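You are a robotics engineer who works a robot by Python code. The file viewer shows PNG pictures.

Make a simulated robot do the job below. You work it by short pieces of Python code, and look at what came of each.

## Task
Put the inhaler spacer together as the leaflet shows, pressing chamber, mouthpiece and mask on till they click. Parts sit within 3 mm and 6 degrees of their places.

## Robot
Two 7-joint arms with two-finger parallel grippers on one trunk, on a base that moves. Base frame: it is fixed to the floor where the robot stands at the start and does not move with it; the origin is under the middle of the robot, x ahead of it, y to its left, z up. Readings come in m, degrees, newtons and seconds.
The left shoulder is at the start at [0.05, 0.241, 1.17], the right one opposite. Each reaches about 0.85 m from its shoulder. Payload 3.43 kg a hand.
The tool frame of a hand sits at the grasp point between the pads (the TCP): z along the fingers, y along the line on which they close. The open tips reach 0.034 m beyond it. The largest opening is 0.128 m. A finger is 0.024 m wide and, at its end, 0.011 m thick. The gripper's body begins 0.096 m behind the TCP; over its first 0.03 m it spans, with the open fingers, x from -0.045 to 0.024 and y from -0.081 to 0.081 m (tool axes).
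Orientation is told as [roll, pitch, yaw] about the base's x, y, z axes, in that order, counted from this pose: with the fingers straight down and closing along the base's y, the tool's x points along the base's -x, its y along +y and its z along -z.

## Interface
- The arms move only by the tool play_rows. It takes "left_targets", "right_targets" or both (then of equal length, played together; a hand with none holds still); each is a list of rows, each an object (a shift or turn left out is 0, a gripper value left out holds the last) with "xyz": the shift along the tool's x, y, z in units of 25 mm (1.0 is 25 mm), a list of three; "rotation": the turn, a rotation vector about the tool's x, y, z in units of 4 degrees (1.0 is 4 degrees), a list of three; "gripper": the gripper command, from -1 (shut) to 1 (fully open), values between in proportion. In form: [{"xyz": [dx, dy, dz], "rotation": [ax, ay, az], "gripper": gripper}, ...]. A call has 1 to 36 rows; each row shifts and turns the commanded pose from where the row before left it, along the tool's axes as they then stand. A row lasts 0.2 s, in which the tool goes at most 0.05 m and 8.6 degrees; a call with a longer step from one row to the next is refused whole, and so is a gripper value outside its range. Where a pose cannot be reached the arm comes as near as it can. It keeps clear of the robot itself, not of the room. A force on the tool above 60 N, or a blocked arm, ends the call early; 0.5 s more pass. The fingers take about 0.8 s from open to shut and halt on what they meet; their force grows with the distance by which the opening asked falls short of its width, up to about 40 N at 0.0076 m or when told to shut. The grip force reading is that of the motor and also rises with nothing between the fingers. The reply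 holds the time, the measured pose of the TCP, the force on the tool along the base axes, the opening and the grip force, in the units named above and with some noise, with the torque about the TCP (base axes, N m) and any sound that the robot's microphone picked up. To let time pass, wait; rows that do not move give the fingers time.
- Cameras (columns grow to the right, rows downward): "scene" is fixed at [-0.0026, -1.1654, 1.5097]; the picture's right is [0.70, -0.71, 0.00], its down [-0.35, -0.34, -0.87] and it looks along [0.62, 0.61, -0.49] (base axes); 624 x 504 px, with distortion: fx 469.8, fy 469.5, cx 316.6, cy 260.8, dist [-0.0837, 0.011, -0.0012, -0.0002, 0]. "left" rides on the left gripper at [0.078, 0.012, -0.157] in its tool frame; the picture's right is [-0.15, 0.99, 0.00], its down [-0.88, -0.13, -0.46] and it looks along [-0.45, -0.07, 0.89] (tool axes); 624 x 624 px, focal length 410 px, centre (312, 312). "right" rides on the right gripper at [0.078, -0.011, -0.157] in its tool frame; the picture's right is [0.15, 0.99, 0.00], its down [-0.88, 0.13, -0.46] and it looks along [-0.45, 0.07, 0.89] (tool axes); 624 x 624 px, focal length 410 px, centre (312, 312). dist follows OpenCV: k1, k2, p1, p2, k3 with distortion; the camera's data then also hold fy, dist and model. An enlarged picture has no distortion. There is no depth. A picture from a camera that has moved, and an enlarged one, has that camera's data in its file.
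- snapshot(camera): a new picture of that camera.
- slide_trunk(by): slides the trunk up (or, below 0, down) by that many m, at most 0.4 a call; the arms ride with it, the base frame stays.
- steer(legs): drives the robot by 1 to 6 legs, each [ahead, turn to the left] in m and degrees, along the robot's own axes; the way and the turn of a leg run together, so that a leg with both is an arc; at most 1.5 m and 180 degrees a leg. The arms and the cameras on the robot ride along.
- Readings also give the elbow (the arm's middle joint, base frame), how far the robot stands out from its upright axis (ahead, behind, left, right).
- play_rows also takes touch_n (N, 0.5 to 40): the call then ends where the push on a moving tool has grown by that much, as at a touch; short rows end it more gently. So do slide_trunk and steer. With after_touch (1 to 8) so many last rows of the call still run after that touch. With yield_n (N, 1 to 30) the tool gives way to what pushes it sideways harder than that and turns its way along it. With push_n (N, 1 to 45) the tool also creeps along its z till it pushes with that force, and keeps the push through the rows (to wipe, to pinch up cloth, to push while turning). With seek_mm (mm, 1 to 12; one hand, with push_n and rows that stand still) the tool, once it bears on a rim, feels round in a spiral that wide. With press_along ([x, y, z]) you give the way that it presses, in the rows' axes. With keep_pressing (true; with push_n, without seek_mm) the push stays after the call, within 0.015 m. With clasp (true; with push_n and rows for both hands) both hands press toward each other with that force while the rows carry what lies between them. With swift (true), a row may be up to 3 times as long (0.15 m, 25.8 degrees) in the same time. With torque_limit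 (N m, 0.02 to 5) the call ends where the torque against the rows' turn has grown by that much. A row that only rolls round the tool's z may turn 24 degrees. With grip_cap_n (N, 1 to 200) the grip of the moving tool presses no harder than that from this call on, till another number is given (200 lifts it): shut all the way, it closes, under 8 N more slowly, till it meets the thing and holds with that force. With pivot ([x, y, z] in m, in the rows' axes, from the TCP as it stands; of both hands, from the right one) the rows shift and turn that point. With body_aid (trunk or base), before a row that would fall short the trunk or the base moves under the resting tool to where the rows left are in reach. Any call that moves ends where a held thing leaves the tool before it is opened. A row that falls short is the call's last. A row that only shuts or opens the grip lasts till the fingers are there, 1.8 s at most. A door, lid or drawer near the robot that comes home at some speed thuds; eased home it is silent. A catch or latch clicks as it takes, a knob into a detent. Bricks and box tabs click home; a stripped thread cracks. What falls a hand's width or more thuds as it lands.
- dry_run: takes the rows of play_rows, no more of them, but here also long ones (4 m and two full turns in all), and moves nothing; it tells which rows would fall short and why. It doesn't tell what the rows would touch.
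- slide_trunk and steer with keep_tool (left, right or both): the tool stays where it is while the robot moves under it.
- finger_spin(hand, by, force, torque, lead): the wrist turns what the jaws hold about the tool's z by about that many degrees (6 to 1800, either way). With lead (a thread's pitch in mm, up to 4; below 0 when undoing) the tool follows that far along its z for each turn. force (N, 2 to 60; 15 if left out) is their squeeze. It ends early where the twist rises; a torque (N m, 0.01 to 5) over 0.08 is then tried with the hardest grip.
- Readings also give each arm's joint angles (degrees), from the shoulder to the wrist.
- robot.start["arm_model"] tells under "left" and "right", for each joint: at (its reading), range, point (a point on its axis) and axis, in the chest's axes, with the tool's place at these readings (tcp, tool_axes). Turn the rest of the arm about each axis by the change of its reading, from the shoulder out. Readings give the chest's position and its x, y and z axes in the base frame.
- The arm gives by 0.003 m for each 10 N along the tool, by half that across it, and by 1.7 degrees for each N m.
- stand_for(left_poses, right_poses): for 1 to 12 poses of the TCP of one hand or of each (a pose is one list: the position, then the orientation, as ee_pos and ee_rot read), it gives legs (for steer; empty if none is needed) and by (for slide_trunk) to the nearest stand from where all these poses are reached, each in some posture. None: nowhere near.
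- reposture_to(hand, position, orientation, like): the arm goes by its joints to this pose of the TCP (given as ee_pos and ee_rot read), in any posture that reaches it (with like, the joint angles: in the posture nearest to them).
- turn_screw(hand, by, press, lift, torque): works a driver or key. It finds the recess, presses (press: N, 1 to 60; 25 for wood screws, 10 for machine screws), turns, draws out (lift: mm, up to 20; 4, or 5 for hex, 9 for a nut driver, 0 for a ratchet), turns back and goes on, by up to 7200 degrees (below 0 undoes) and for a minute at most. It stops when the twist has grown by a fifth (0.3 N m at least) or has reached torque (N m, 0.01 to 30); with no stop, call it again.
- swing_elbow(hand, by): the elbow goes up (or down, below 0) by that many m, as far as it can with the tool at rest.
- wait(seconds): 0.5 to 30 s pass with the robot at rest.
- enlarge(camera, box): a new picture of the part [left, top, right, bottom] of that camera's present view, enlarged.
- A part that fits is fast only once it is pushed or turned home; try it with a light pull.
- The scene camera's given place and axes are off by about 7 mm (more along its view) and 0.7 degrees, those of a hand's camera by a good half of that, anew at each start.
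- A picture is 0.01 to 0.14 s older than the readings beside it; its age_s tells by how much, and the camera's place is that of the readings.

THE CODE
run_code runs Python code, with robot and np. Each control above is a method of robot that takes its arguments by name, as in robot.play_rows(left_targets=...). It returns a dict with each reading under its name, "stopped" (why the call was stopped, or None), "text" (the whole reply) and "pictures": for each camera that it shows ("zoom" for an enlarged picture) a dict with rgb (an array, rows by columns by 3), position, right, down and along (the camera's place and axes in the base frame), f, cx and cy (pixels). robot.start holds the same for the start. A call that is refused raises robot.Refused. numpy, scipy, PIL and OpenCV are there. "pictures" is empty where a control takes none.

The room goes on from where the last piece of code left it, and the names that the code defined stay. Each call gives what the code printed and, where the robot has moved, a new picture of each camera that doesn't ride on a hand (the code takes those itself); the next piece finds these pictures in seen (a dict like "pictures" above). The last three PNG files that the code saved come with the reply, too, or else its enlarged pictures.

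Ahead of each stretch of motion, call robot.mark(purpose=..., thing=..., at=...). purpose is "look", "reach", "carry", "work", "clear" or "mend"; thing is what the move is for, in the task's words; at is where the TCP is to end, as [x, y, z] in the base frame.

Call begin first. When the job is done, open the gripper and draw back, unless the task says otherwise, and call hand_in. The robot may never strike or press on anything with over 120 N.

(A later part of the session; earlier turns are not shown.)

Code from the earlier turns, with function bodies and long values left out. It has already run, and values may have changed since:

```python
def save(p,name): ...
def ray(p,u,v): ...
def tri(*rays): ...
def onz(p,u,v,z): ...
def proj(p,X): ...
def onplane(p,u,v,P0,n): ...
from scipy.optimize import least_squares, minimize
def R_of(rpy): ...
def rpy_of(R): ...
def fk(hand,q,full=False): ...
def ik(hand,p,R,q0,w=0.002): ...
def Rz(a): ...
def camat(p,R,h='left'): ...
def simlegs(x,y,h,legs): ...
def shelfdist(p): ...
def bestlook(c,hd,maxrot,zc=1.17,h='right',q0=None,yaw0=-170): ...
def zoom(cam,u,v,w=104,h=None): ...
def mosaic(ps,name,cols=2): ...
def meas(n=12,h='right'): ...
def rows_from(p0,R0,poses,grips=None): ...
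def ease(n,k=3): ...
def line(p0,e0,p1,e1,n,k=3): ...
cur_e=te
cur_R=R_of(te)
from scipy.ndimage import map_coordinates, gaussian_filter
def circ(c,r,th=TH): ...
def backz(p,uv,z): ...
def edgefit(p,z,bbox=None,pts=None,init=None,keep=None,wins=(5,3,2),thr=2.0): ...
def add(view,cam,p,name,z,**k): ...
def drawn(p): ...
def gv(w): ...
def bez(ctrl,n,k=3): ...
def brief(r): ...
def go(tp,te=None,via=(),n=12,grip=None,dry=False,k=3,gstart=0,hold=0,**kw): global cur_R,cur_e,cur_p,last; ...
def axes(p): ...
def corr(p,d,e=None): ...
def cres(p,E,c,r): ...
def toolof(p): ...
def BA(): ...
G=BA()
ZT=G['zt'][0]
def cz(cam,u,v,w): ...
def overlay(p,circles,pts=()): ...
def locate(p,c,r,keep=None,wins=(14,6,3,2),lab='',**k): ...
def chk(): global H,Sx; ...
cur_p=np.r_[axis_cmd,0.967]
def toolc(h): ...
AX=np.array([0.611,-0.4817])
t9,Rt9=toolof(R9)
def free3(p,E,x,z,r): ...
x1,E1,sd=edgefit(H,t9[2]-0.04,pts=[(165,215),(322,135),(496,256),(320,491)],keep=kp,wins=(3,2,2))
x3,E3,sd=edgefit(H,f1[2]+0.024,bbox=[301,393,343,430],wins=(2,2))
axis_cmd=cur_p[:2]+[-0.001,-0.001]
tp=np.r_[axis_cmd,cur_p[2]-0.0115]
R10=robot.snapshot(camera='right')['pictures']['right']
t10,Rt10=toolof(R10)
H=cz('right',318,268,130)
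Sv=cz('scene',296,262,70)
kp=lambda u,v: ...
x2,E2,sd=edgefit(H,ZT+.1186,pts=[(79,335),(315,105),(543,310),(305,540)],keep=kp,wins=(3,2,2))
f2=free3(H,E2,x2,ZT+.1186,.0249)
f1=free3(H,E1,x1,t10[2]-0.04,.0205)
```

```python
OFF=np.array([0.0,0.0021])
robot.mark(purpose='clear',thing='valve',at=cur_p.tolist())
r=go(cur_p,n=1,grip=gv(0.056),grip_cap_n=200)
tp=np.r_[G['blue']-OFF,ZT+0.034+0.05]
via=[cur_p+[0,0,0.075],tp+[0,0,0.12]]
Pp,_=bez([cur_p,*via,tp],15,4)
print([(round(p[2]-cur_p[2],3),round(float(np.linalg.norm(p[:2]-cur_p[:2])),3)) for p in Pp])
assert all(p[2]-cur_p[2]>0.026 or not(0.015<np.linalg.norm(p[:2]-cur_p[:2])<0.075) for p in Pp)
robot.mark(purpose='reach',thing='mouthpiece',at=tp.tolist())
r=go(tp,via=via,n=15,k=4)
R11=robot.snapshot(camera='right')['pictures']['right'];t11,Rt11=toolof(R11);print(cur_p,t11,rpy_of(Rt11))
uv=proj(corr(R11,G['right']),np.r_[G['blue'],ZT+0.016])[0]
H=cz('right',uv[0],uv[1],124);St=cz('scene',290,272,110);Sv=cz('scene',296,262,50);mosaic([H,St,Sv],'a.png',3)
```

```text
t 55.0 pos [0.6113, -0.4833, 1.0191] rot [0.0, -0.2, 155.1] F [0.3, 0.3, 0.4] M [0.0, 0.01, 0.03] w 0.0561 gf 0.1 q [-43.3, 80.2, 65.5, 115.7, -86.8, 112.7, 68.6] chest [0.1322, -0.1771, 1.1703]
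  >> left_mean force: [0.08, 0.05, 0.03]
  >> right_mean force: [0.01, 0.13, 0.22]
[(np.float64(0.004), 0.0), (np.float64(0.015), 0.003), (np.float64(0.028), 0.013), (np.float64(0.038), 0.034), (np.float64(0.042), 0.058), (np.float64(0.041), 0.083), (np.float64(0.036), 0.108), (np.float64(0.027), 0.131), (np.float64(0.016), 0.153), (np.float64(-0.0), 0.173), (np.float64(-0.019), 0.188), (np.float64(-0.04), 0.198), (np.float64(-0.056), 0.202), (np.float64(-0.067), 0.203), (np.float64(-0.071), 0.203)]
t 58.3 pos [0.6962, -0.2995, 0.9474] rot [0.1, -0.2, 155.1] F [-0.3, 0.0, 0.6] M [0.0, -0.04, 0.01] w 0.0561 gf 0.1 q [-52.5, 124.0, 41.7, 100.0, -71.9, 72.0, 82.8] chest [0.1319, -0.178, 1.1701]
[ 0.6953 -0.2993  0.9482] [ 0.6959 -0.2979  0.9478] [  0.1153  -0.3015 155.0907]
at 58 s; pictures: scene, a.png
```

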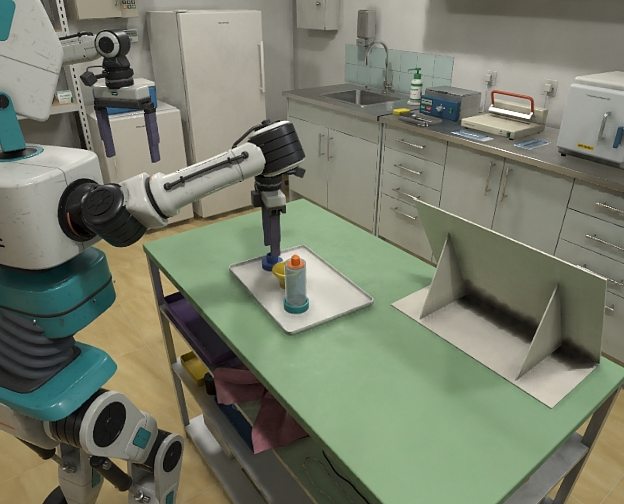

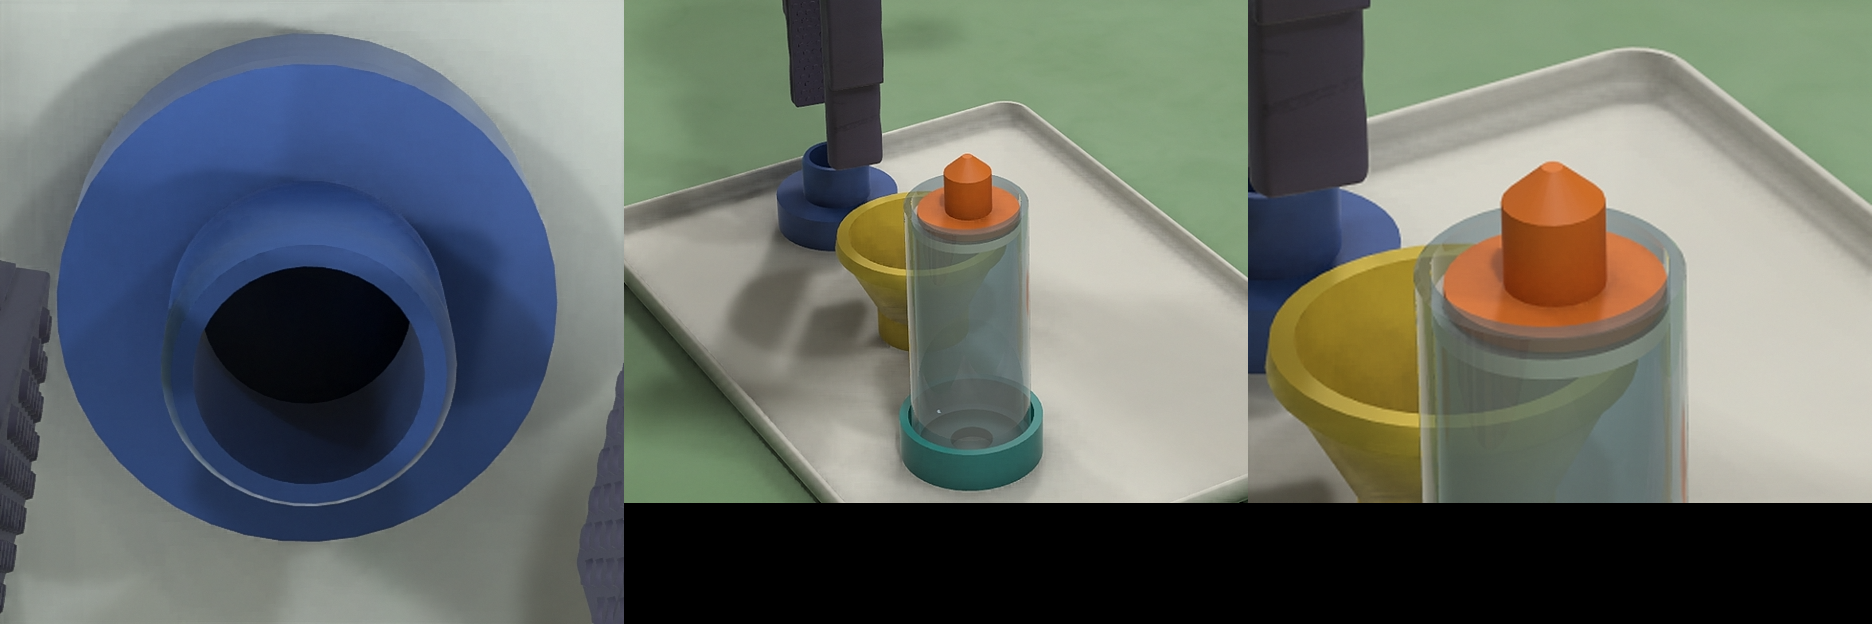

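```python
xb,Eb,sd=edgefit(H,ZT+.0157,bbox=[57,64,557,542]);fb=free3(H,Eb,xb,ZT+.0157,.0289);print(xb,sd,fb-t11)
xi,Ei,sd=edgefit(H,ZT+.0357,bbox=[193,266,425,484]);fi=free3(H,Ei,xi,ZT+.0357,.0124);print(xi,sd,fi-t11)
xl,El,sd=edgefit(H,ZT+.012,pts=[(210,342),(308,403),(404,335)],keep=lambda u,v:v>340)
s=least_squares(lambda y:cres(H,El,np.r_[fb[:2],y[0]],.0124),[ZT+.012],x_scale=1e-3);print('bore lower end under skirt top',fb[2]-s.x[0],s.fun.std())
c1=locate(St,np.r_[AX,ZT+.0179],.0299,keep=lambda u,v:v>405,lab='teal',wins=(4,3,2))
d=fb-t11;assert np.linalg.norm(d[:2])<0.004
tp=cur_p+[d[0],d[1],d[2]+0.034+0.0018];print(tp)
robot.mark(purpose='reach',thing='mouthpiece',at=tp.tolist())
r=go(tp,n=4,grip=-1,gstart=4,hold=1);grasp_p=cur_p.copy()
R12=robot.snapshot(camera='right')['pictures']['right'];t12,Rt12=toolof(R12);print(cur_p,t12,rpy_of(Rt12))
H=cz('right',318,262,150);Sv=cz('scene',272,258,70);mosaic([H,Sv],'a.png')
```

```text
[ 0.6955 -0.2965  0.0289] 0.24299329102072836 [-0.0005  0.0014 -0.0681]
[ 0.6955 -0.2965  0.0124] 0.2378542096989418 [-0.0005  0.0014 -0.0481]
bore lower end under skirt top 0.003950923605347878 0.13579520003435488
teal free r [ 0.6109 -0.482   0.0299] 95 0.23 | fixed [ 0.6108 -0.4821] 0.2 | free z [ 0.6098 -0.4832  0.8831]
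[ 0.6949 -0.298   0.9159]
t 60.4 pos [0.6972, -0.2979, 0.9167] rot [0.0, -0.2, 155.0] F [0.2, -0.6, 0.0] M [0.02, 0.01, 0.01] w 0.0303 gf 39.5 q [-53.6, 126.5, 36.4, 100.0, -71.5, 65.2, 82.8] chest [0.1321, -0.1765, 1.1689]
[ 0.6949 -0.298   0.9159] [ 0.6961 -0.298   0.9158] [  0.0553  -0.2413 154.9661]
at 60 s; pictures: scene, a.png
```

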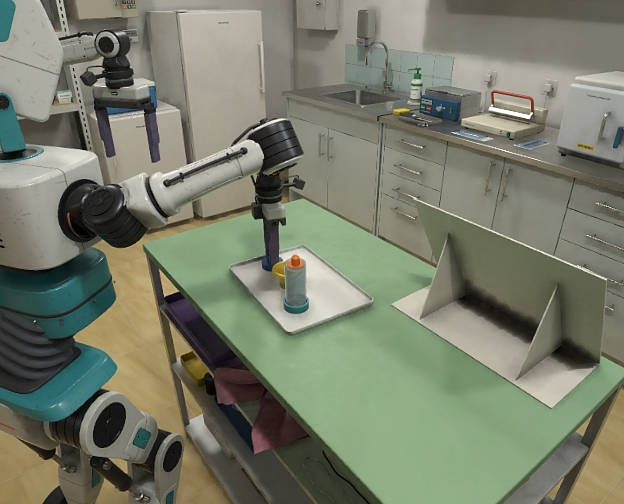

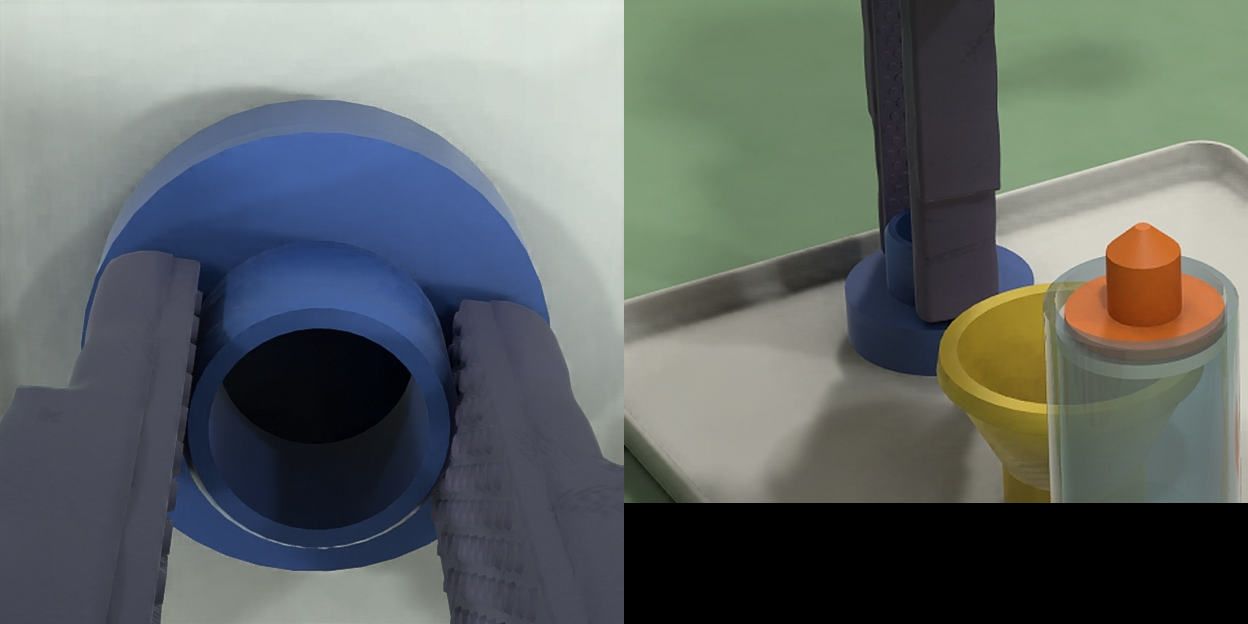

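```python
kp=lambda u,v:((v<245)|((u>500)&(v<295))|((v>520)&(u>185)&(u<425)))
x1,E1,sd=edgefit(H,ZT+.0157,pts=[(110,245),(318,132),(542,295),(310,571)],keep=kp,wins=(3,2,2));f1=free3(H,E1,x1,ZT+.0157,.0289);b1=Rt12.T@(f1-t12);print(len(E1),sd,b1)
xi,Ei,sd=edgefit(H,ZT+.0357,bbox=[208,328,429,530]);fi=free3(H,Ei,xi,ZT+.0357,.0124);b2=Rt12.T@(fi-t12);print(sd,b2)
AX=np.array([0.6109,-0.4819])
inh=cur_R@((b1+b2)/2);print(inh)
tp=np.r_[AX-OFF-inh[:2],cur_p[2]+0.1186+0.005]
via=[cur_p+[0,0,0.16],tp+[0.01,0.02,0.06],tp+[0,0,0.085]]
Pp,_=bez([cur_p,*via,tp],20,5)
print([(round(p[2]-cur_p[2],3),round(float(np.linalg.norm(p[:2]-tp[:2])),3),round(float(np.linalg.norm(p[:2]-G['mask'])-0.067),3)) for p in Pp])
go(tp,via=via,n=20,k=5,dry=True)
```

```text
98 0.2558129601636179 [-0.0002  0.      0.0358]
0.2808054820865675 [-0.0002 -0.      0.0157]
[-0.0001  0.0001 -0.0258]
[(np.float64(0.003), 0.204, 0.039), (np.float64(0.011), 0.204, 0.038), (np.float64(0.023), 0.203, 0.037), (np.float64(0.039), 0.2, 0.034), (np.float64(0.059), 0.194, 0.028), (np.float64(0.079), 0.184, 0.019), (np.float64(0.097), 0.172, 0.007), (np.float64(0.114), 0.158, -0.007), (np.float64(0.129), 0.141, -0.024), (np.float64(0.143), 0.124, -0.041), (np.float64(0.154), 0.105, -0.057), (np.float64(0.164), 0.085, -0.05), (np.float64(0.172), 0.064, -0.031), (np.float64(0.176), 0.042, -0.01), (np.float64(0.175), 0.02, 0.012), (np.float64(0.162), 0.005, 0.027), (np.float64(0.146), 0.001, 0.031), (np.float64(0.134), 0.0, 0.032), (np.float64(0.127), 0.0, 0.032), (np.float64(0.124), 0.0, 0.032)]
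every row is in reach maxstep 22.197241613052405
at 60 s; pictures: scene
```

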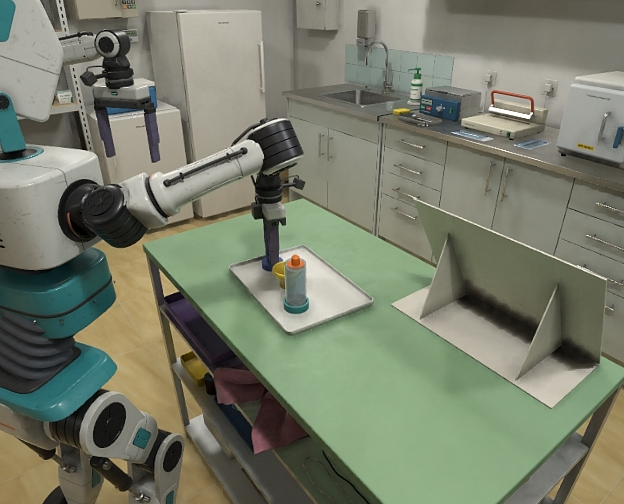

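```python
via=[cur_p+[0,0,0.15],tp+[0.01,0.02,0.05],tp+[0,0,0.065]]
robot.mark(purpose='carry',thing='mouthpiece',at=tp.tolist())
r=go(tp,via=via,n=20,k=5)
R13=robot.snapshot(camera='right')['pictures']['right'];t13,Rt13=toolof(R13);print(cur_p,t13,rpy_of(Rt13))
H=cz('right',318,262,150);H2=cz('right',318,220,124);Sv=cz('scene',296,262,60);mosaic([H,H2,Sv],'a.png',3)
```

```text
t 65.3 pos [0.6116, -0.4825, 1.0395] rot [0.0, -0.2, 155.1] F [-0.4, -0.2, 0.0] M [0.06, 0.01, -0.01] w 0.0303 gf 40.7 q [33.6, 111.8, -27.3, 114.3, -70.1, 89.9, 63.5] chest [0.1322, -0.1767, 1.1711]
[ 0.611  -0.4841  1.0395] [ 0.6116 -0.4837  1.0394] [  0.0551  -0.1344 155.1223]
at 65 s; pictures: scene, a.png
```

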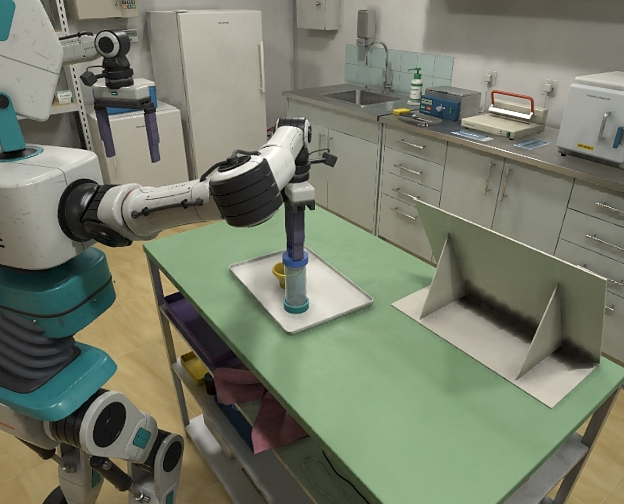

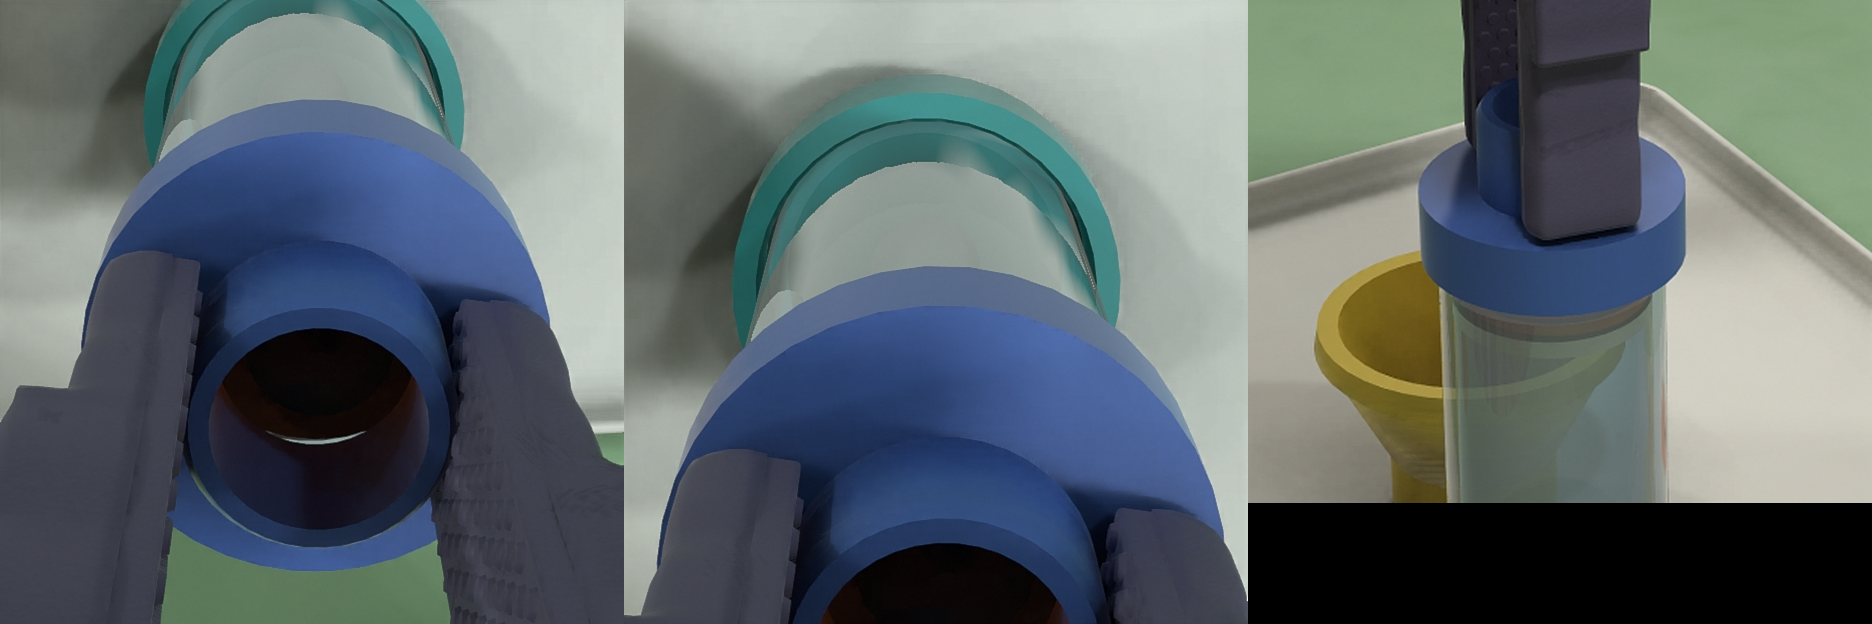

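```python
def silh(p,c,r,z0,z1,win=4,side=(1,-1)):
    # edge points along the two outlines of an upright cylinder -> planes through the camera
    im=gaussian_filter(p['rgb'].astype(float),(0.8,0.8,0));out=[]
    d=np.array(c[:2])-p['position'][:2];D=np.linalg.norm(d);a0=np.arctan2(d[1],d[0]);da=np.arcsin(r/D)
    for s in side:
        T=p['position'][:2]+np.sqrt(D*D-r*r)*np.array([np.cos(a0+s*da),np.sin(a0+s*da)])
        uv=proj(p,np.array([[*T,z] for z in np.linspace(z0,z1,30)]));ss=np.arange(-win-1,win+1.01,.25)
        pr=np.stack([map_coordinates(im[...,k],[uv[:,1:2]+0*ss,uv[:,:1]+ss],order=1) for k in range(3)],-1)
        g=np.linalg.norm(pr[:,8:]-pr[:,:-8],axis=-1).mean(0);E=uv+[ss[4:-4][g.argmax()],0]
        W=backz(p,E,(z0+z1)/2)-p['position'];out.append((np.arctan2(W[:,1],W[:,0]).mean(),E))
    am=np.mean([o[0] for o in out]);return (a0-am)*D,abs(out[0][0]-out[1][0])/2*D,[o[1] for o in out]
cb=locate(Sv,np.r_[AX,ZT+.1236],.0289,keep=lambda u,v:v>268,lab='blue bottom',wins=(6,3,2))
ct=locate(Sv,np.r_[AX,ZT+.1393],.0289,keep=lambda u,v:((u<210)|(u>398))&(v<190),lab='blue top',wins=(6,3,2))
s1=silh(Sv,AX,.0289,ZT+.125,ZT+.138);s2=silh(Sv,AX,.0249,ZT+.09,ZT+.112,win=2);print('lateral (right +): blue',s1[:2],'chamber',s2[:2])
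a=locate(H2,np.r_[AX,ZT+.0179],.0299,keep=lambda u,v:v<315,lab='teal')
f1=free3(H,E1,AX,t13[2]-.036,.0289);print('blue',f1,'needed',a[2]-f1,a[1]-f1[:2])
mosaic([overlay(H2,[],[a[3]]),overlay(Sv,[],[cb[3],ct[3],*s1[2],*s2[2]])],'a.png')
```

```text
blue bottom free r [ 0.6111 -0.4826  0.029 ] 73 0.29 | fixed [ 0.611  -0.4827] 0.2 | free z [ 0.6088 -0.4852  0.9898]
blue top free r [ 0.6112 -0.4824  0.029 ] 48 0.14 | fixed [ 0.6113 -0.4823] 0.17 | free z [ 0.61   -0.4838  1.0045]
lateral (right +): blue (np.float64(0.0005976206702188556), np.float64(0.028906543707579297)) chamber (np.float64(0.00027574963736453484), np.float64(0.024958887815840627))
teal free r [ 0.6113 -0.4834  0.0299] 94 0.27 | fixed [ 0.6112 -0.4834] 0.29 | free z [ 0.6112 -0.4834  0.8819]
blue [ 0.6113 -0.4837  1.0035] needed [-0.0001  0.0003 -0.1215] [-0.0001  0.0003]
at 65 s; pictures: a.png
```

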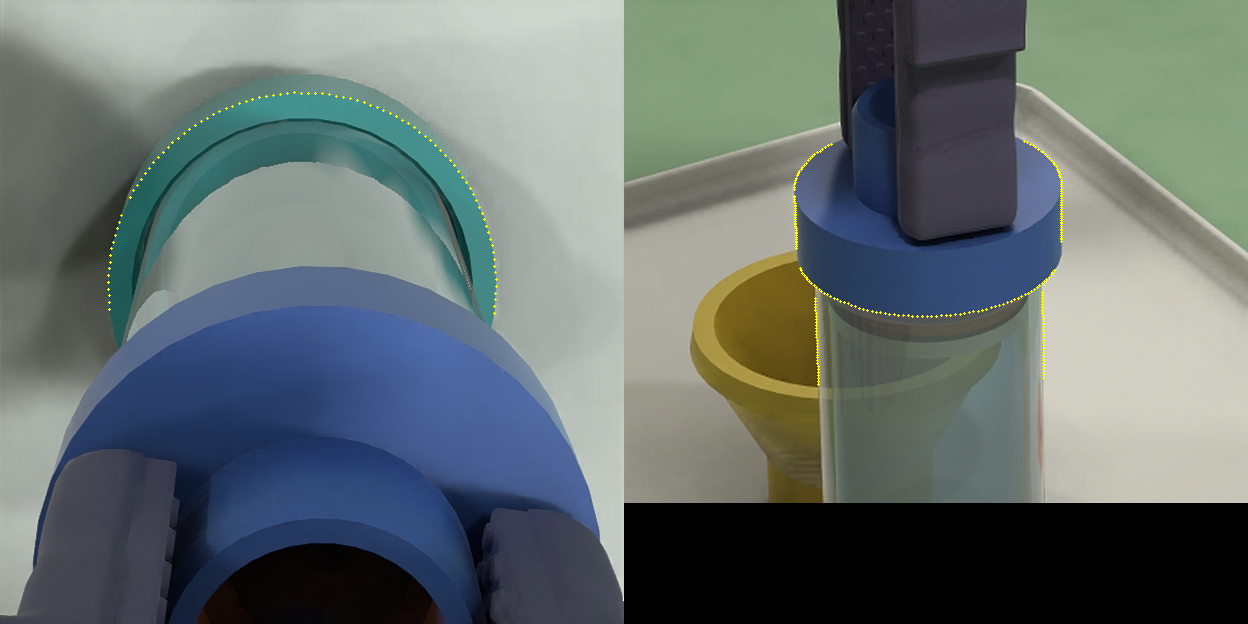

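```python
axis_cmd=cur_p[:2]+[-0.0003,0.0004];hover_z=cur_p[2]
tp=np.r_[axis_cmd,cur_p[2]-0.0195]
robot.mark(purpose='work',thing='mouthpiece',at=tp.tolist())
r=go(tp,via=[np.r_[tp[:2],cur_p[2]],np.r_[tp[:2],cur_p[2]-0.001]],n=11,touch_n=6)
def chk2():
    global H,H2,Sv
    Rr=robot.snapshot(camera='right')['pictures']['right'];t,Rt=toolof(Rr);print(cur_p,t,rpy_of(Rt))
    H=cz('right',318,262,150);H2=cz('right',318,220,124);Sv=cz('scene',296,280,90);mosaic([H,H2,Sv],'a.png',3)
    a=locate(H2,np.r_[t[:2],t[2]-0.036-0.1047],.0299,keep=lambda u,v:v<315,lab='teal')
    f1=free3(H,E1,AX,t[2]-.036,.0289);print('blue',f1,'teal-blue',a[2]-f1)
chk2()
```

```text
t 67.5 pos [0.612, -0.4827, 1.0293] rot [0.0, -0.2, 155.0] F [-0.2, 0.4, -0.2] M [-0.02, 0.02, 0.04] w 0.0303 gf 40.3 q [33.8, 111.9, -29.3, 115.1, -70.8, 87.9, 63.6] chest [0.1322, -0.1767, 1.171]
  >> stopped in row 9 (right hand): the force on the tool changed by as much as was asked; the commanded pose now lies on the row's line, as far along as the tool got
[ 0.612  -0.4827  1.0293] [ 0.6124 -0.4835  1.0288] [ -0.0565  -0.1586 155.0097]
teal free r [ 0.6133 -0.4838  0.0293] 90 0.28 | fixed [ 0.6126 -0.4836] 1.64 | free z [ 0.6118 -0.4834  0.8821]
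blue [ 0.6121 -0.4834  0.9929] teal-blue [-0.0003 -0.     -0.1108]
at 68 s; pictures: scene, a.png
```

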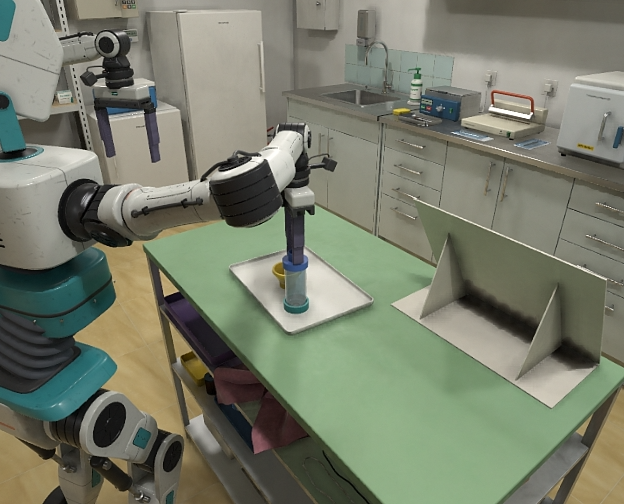

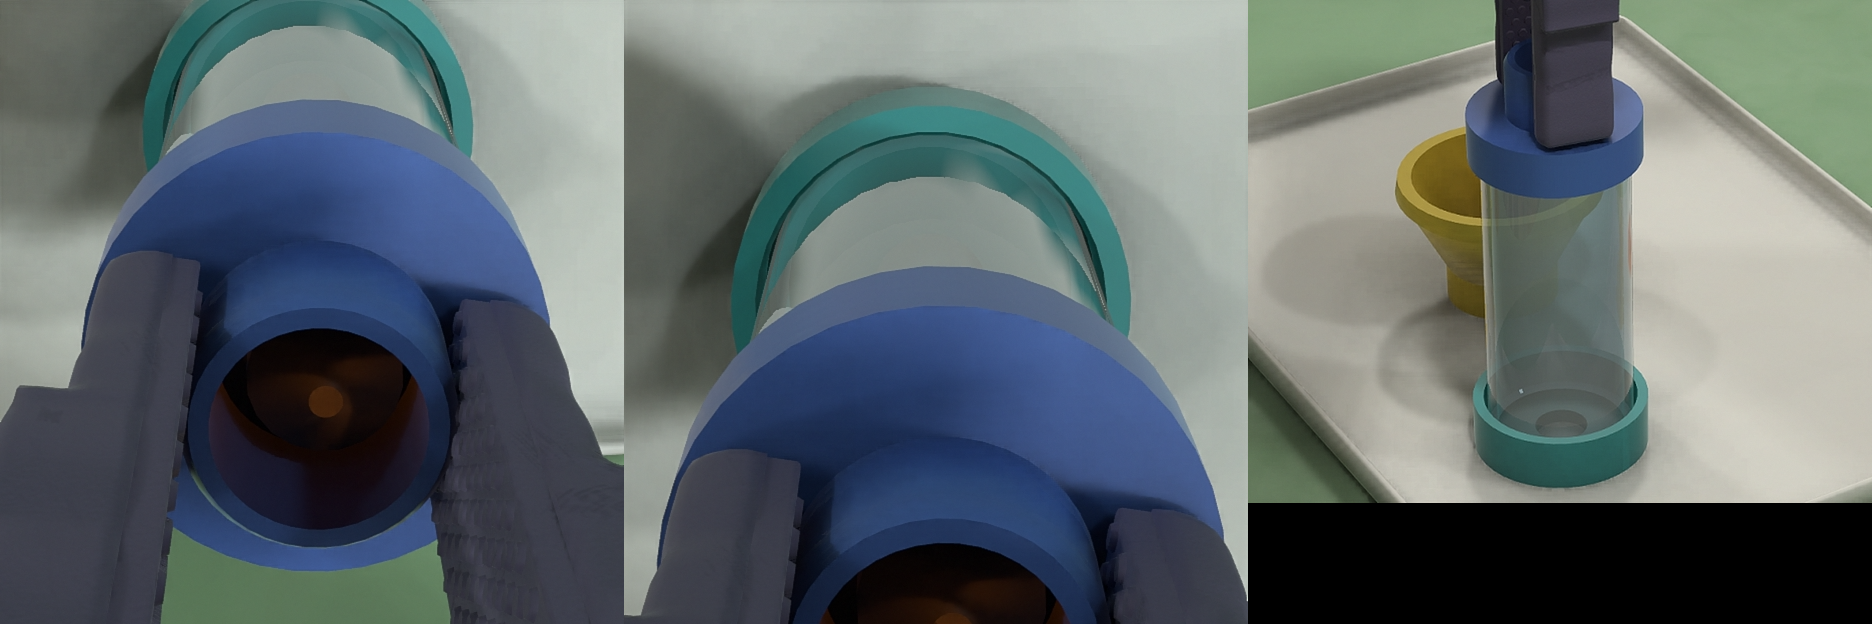

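```python
cur_p=np.r_[axis_cmd,1.029]
robot.mark(purpose='work',thing='mouthpiece',at=[*axis_cmd.tolist(),1.023])
r=go(cur_p-[0,0,0.016],n=10,k=2,touch_n=22)
chk2()
```

```text
t 69.9 pos [0.612, -0.4826, 1.0241] rot [-0.1, 0.1, 154.9] F [-0.6, -0.2, 20.1] M [0.04, 0.18, 0.0] w 0.0303 gf 40.0 q [33.7, 111.9, -30.6, 115.3, -71.4, 86.7, 63.5] chest [0.1304, -0.1761, 1.1708]
  >> heard: snap
[ 0.6107 -0.4837  1.013 ] [ 0.6112 -0.4837  1.0238] [ -0.0946   0.142  154.8189]
teal free r [ 0.6115 -0.4838  0.0298] 86 0.29 | fixed [ 0.6114 -0.4838] 0.37 | free z [ 0.6113 -0.4838  0.8823]
blue [ 0.611  -0.4836  0.9876] teal-blue [ 0.0003 -0.0001 -0.1053]
at 70 s; pictures: scene, a.png
```

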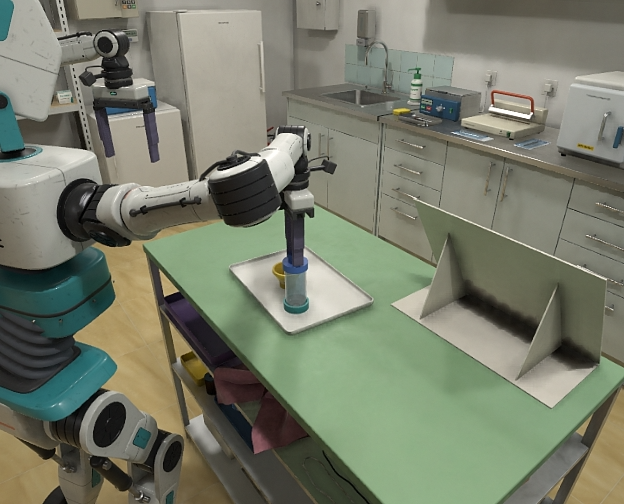

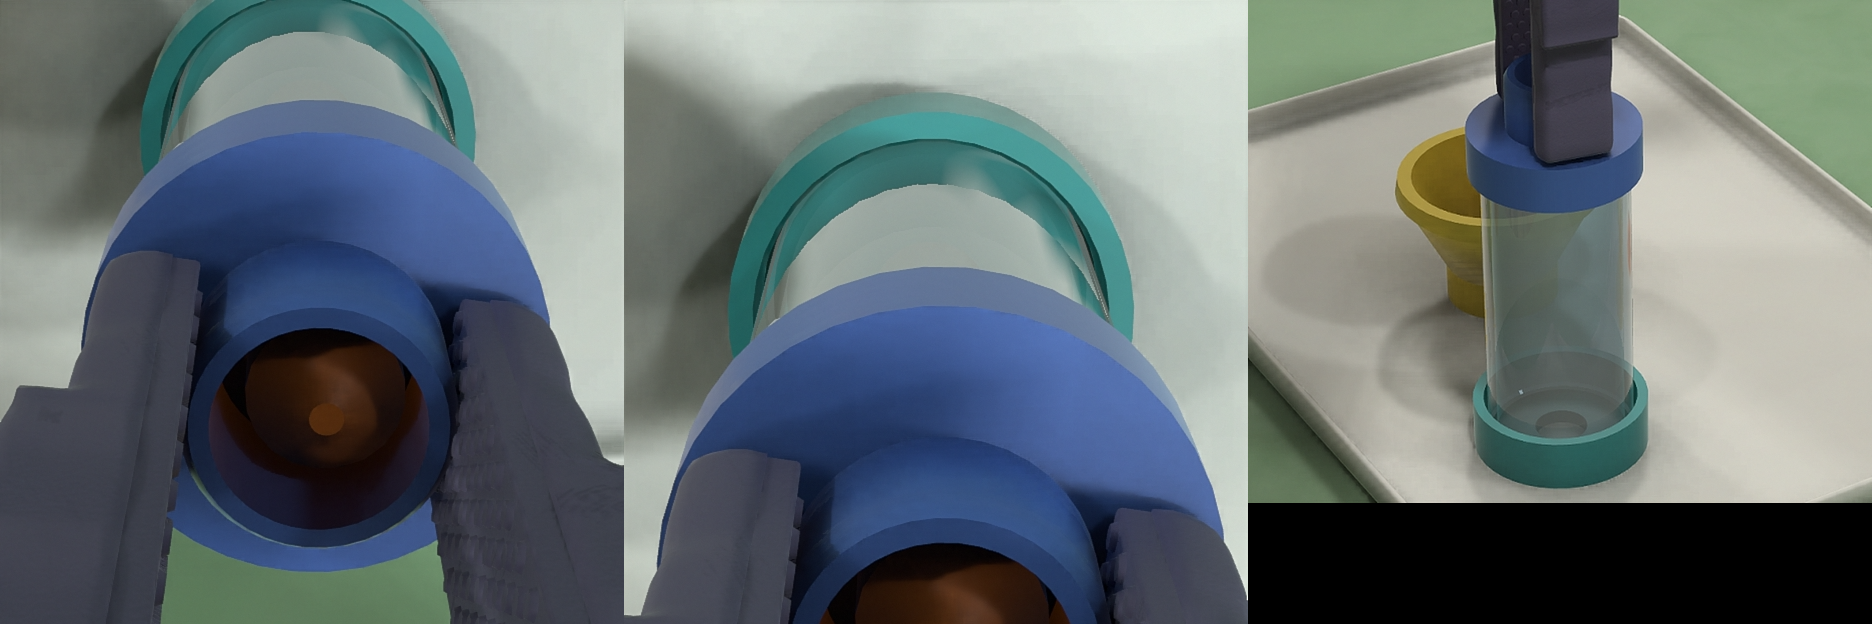

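```python
robot.mark(purpose='work',thing='mouthpiece',at=[*axis_cmd.tolist(),1.028])
r=go(np.r_[axis_cmd,1.028],n=5,k=2)
chk2()
```

```text
t 71.1 pos [0.6117, -0.4832, 1.0288] rot [0.0, 0.0, 155.0] F [-0.5, -0.1, -0.1] M [-0.04, -0.02, 0.0] w 0.0303 gf 40.5 q [33.6, 112.0, -29.3, 115.0, -70.9, 87.8, 63.5] chest [0.1325, -0.1771, 1.1707]
[ 0.6107 -0.4837  1.028 ] [ 0.6124 -0.4832  1.0283] [  0.0102  -0.0387 155.1173]
teal free r [ 0.6123 -0.4834  0.0298] 87 0.29 | fixed [ 0.6122 -0.4834] 0.37 | free z [ 0.6121 -0.4833  0.8868]
blue [ 0.6121 -0.4832  0.9922] teal-blue [-0.0001 -0.0002 -0.1054]
at 71 s; pictures: scene, a.png
```

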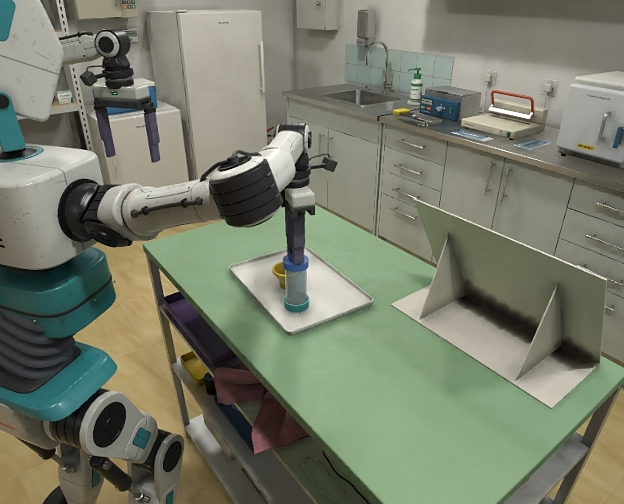

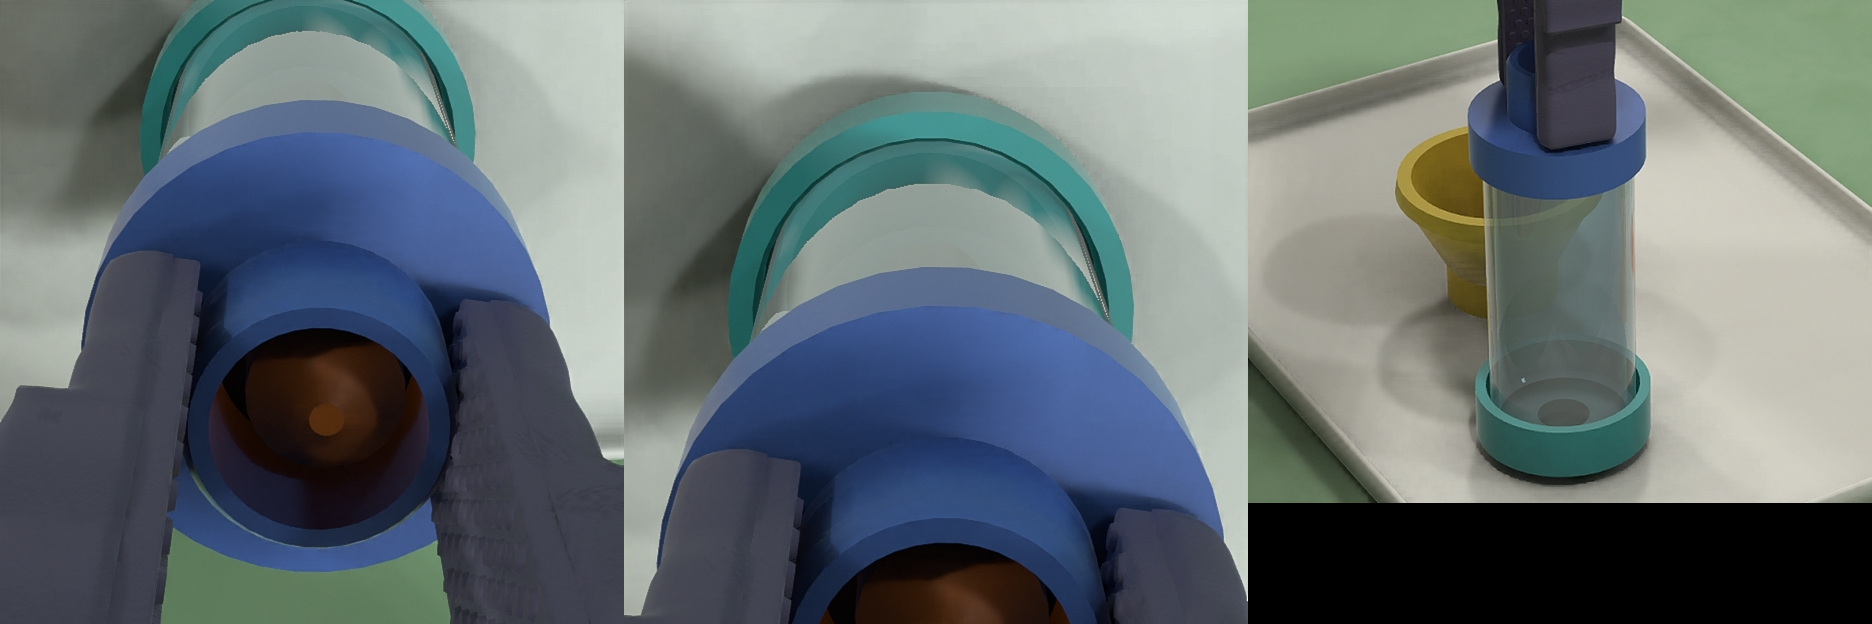

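```python
def plan(p0,e0,tp,te,via,n,k,rfrac=1.0):
    Pp,s=bez([p0,*via,tp],n,k);s=np.clip(s/rfrac,0,1)
    return [(p,R_of(e0+(np.array(te)-e0)*si)) for p,si in zip(Pp,s)]
def clearance(poses,w,c,cyls):
    pts=[]
    for sy in(-1,1):
        for z in np.linspace(0.034,-0.096,14):
            th=0.013 if z>0.004 else 0.02+0.008*(-z/0.096)
            for xx in(-0.013,0,0.013):
                for yy in(0,th/2,th): pts.append([xx,sy*(w/2+yy),z])
    for xx in np.linspace(-0.045,0.024,6):
        for yy in np.linspace(-0.081,0.081,12): pts.append([xx,yy,-0.096])
    pts=np.array(pts);out=[]
    for p,R in poses:
        W=p+pts@R.T;rr=np.linalg.norm(W[:,:2]-c,axis=1)
        out.append(min(np.hypot(np.maximum(rr-r,0),np.maximum(W[:,2]-ZT-h,0)).min() for r,h in cyls))
    return np.round(out,3)
p0=np.r_[axis_cmd,1.0232]
tpm=np.r_[G['mask']-[0.0005,0.0012],ZT+0.034+0.062];tem=np.array([0,0,-150.])
viam=[p0+[0,0,0.07],np.r_[tpm[:2],1.08],np.r_[tpm[:2],1.05]]
ps=plan(p0,cur_e,tpm,tem,viam,15,4,0.62)
tower=[(0.03,0.123),(0.016,0.143)]
print(clearance(ps,0.096,AX,tower));print([round(p[2],3) for p,_ in ps])
print(clearance([(tpm-[0,0,0.028],R_of(tem))],0.096,AX,tower))
print(max(np.linalg.norm(r['rotation'])*4 for r in rows_from(p0,cur_R,ps)))
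ps2=ps+[(tpm-[0,0,0.028],R_of(tem)),(np.r_[tpm[:2],1.09],R_of(tem)),(np.r_[AX,1.105],R_of(tem)),(np.r_[AX,1.05],R_of(tem)),(np.r_[AX,1.14],R_of(tem))]
print(robot.dry_run(right_targets=rows_from(cur_p,cur_R,ps2))['text'])
```

```text
[0.017 0.022 0.029 0.027 0.028 0.029 0.03  0.037 0.038 0.038 0.04  0.04
 0.04  0.04  0.04 ]
[np.float64(1.026), np.float64(1.034), np.float64(1.046), np.float64(1.059), np.float64(1.068), np.float64(1.07), np.float64(1.065), np.float64(1.053), np.float64(1.037), np.float64(1.019), np.float64(1.001), np.float64(0.984), np.float64(0.971), np.float64(0.963), np.float64(0.96)]
[0.031]
7.781550650820616
every row is in reach
at 71 s; pictures: scene
```

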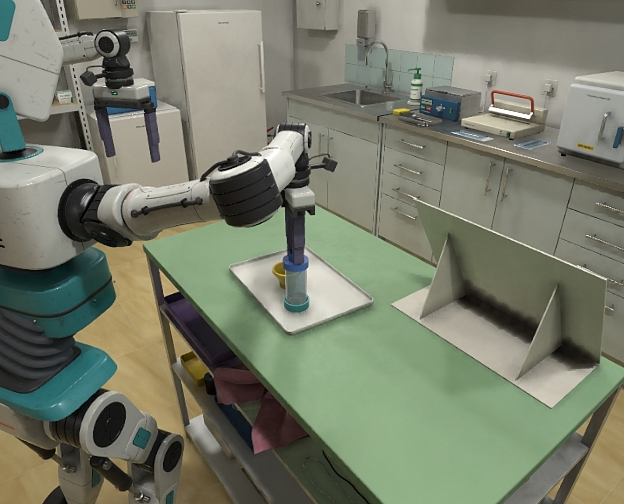

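```python
robot.mark(purpose='carry',thing='mouthpiece',at=p0.tolist())
r=go(p0,n=3)
robot.mark(purpose='clear',thing='mouthpiece',at=p0.tolist())
r=go(p0,n=1,grip=gv(0.096))
robot.mark(purpose='reach',thing='mask',at=tpm.tolist())
r=robot.play_rows(right_targets=rows_from(cur_p,cur_R,ps));brief(r);last=r
cur_p=tpm.copy();cur_e=tem.copy();cur_R=R_of(tem)
R14=robot.snapshot(camera='right')['pictures']['right'];t14,Rt14=toolof(R14);print(cur_p,t14,rpy_of(Rt14))
uv=proj(corr(R14,G['right']),np.r_[G['mask'],ZT+0.05])[0]
H=cz('right',uv[0],uv[1],156);St=cz('scene',292,275,100);mosaic([H,St],'a.png')
```

```text
t 72.0 pos [0.6098, -0.4835, 1.0237] rot [-0.1, -0.1, 155.0] F [-0.3, 0.5, -0.5] M [0.0, -0.05, -0.03] w 0.0303 gf 39.5 q [33.8, 112.2, -30.3, 115.5, -71.0, 87.0, 63.5] chest [0.1325, -0.1772, 1.1708]
t 73.2 pos [0.6098, -0.4835, 1.0239] rot [-0.1, -0.1, 155.0] F [-0.4, 0.1, 0.5] M [0.0, 0.0, -0.01] w 0.096 gf 0.2 q [33.8, 112.2, -30.3, 115.5, -71.0, 87.0, 63.5] chest [0.1324, -0.1771, 1.1708]
  >> left_mean force: [-0.11, -0.06, -0.1]
  >> right_mean force: [-0.06, -0.12, -0.37]
t 76.7 pos [0.6593, -0.3984, 0.9596] rot [-0.2, 0.1, -150.0] F [-0.4, 0.1, -0.1] M [-0.01, -0.01, 0.02] w 0.096 gf 0.0 q [-20.6, 110.1, 12.6, 110.5, -75.0, 75.0, 19.7] chest [0.1323, -0.1775, 1.1708]
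[ 0.6594 -0.3989  0.9602] [ 0.6597 -0.3978  0.9601] [  -0.2381    0.0767 -149.9447]
at 77 s; pictures: scene, a.png
```

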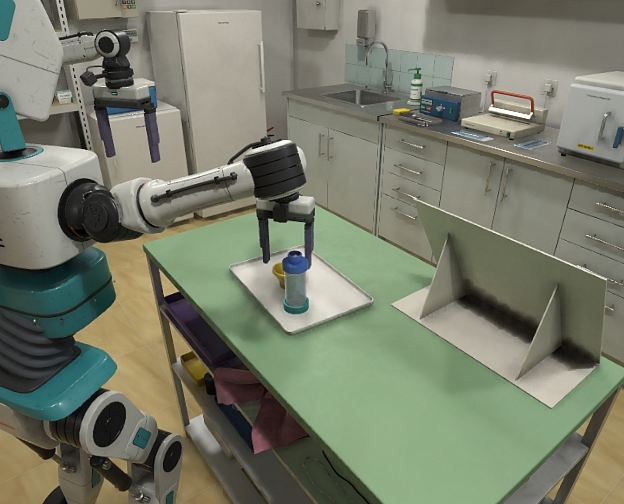

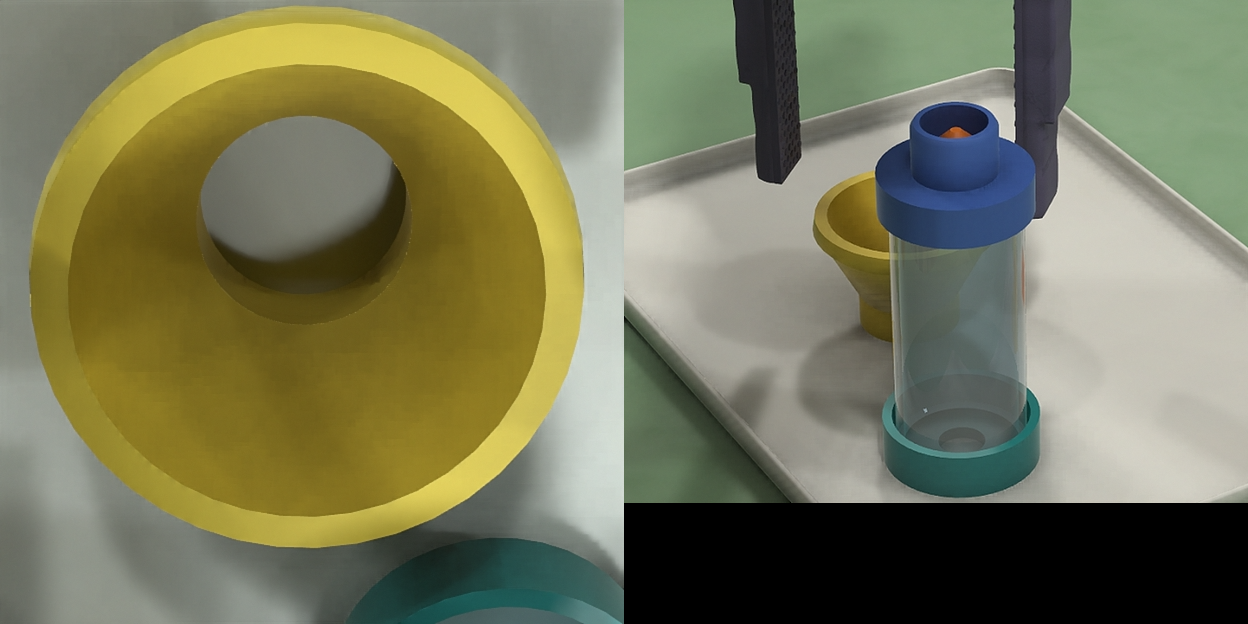

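```python
xm,Em,sd=edgefit(H,ZT+.0497,bbox=[68,64,546,517]);fm=free3(H,Em,xm,ZT+.0497,.0318);print(xm,sd,fm-t14)
xl,El,sd=edgefit(H,ZT,pts=[(208,240),(304,294),(402,232)],keep=lambda u,v:v>225,wins=(3,2,2));print('neck inner bottom',xl,sd)
c1=locate(St,np.r_[AX,ZT+.0179],.0299,keep=lambda u,v:v>405,lab='teal',wins=(5,3,2))
c2=locate(St,np.r_[c1[1],ZT+.1431],.0124,lab='spout in',wins=(3,2,2))
c3=locate(St,np.r_[c1[1],ZT+.1231],.0289,keep=lambda u,v:(v>175)|(abs(u-331)>48),lab='skirt',wins=(4,3,2))
d=fm-t14;assert np.linalg.norm(d[:2])<0.004
tp=cur_p+[d[0],d[1],d[2]+0.034-0.021];print(tp,clearance([(tp,cur_R)],0.096,AX,tower))
robot.mark(purpose='reach',thing='mask',at=tp.tolist())
r=go(tp,n=4,grip=-1,gstart=4,hold=1);grasp_p=cur_p.copy()
R15=robot.snapshot(camera='right')['pictures']['right'];t15,Rt15=toolof(R15);print(cur_p,t15,rpy_of(Rt15))
H=cz('right',320,290,200);Sv=cz('scene',287,272,70);mosaic([H,Sv],'a.png')
```

```text
[ 0.6602 -0.3964  0.0318] 0.2534442793302476 [ 0.0005  0.0014 -0.0463]
neck inner bottom [ 0.6602 -0.3964  0.0165] 0.2186895061236842
teal free r [ 0.6099 -0.4826  0.0299] 100 0.22 | fixed [ 0.6099 -0.4826] 0.19 | free z [ 0.61   -0.4825  0.882 ]
spout in free r [ 0.6107 -0.4817  0.0124] 157 0.18 | fixed [ 0.6108 -0.4816] 0.11 | free z [ 0.6128 -0.4795  1.0056]
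skirt free r [ 0.6108 -0.4817  0.0289] 138 0.28 | fixed [ 0.6107 -0.4817] 0.23 | free z [ 0.6094 -0.4832  0.9884]
[ 0.6599 -0.3976  0.9269] [0.028]
t 78.9 pos [0.661, -0.397, 0.9274] rot [-0.2, 0.0, -149.9] F [-0.1, 0.0, -0.2] M [0.04, -0.03, 0.03] w 0.074 gf 40.0 q [-26.6, 110.7, 12.5, 110.5, -77.2, 69.3, 20.6] chest [0.1323, -0.1775, 1.1708]
[ 0.6599 -0.3976  0.9269] [ 0.6607 -0.3962  0.9279] [  -0.1348    0.0794 -149.9932]
at 79 s; pictures: scene, a.png
```

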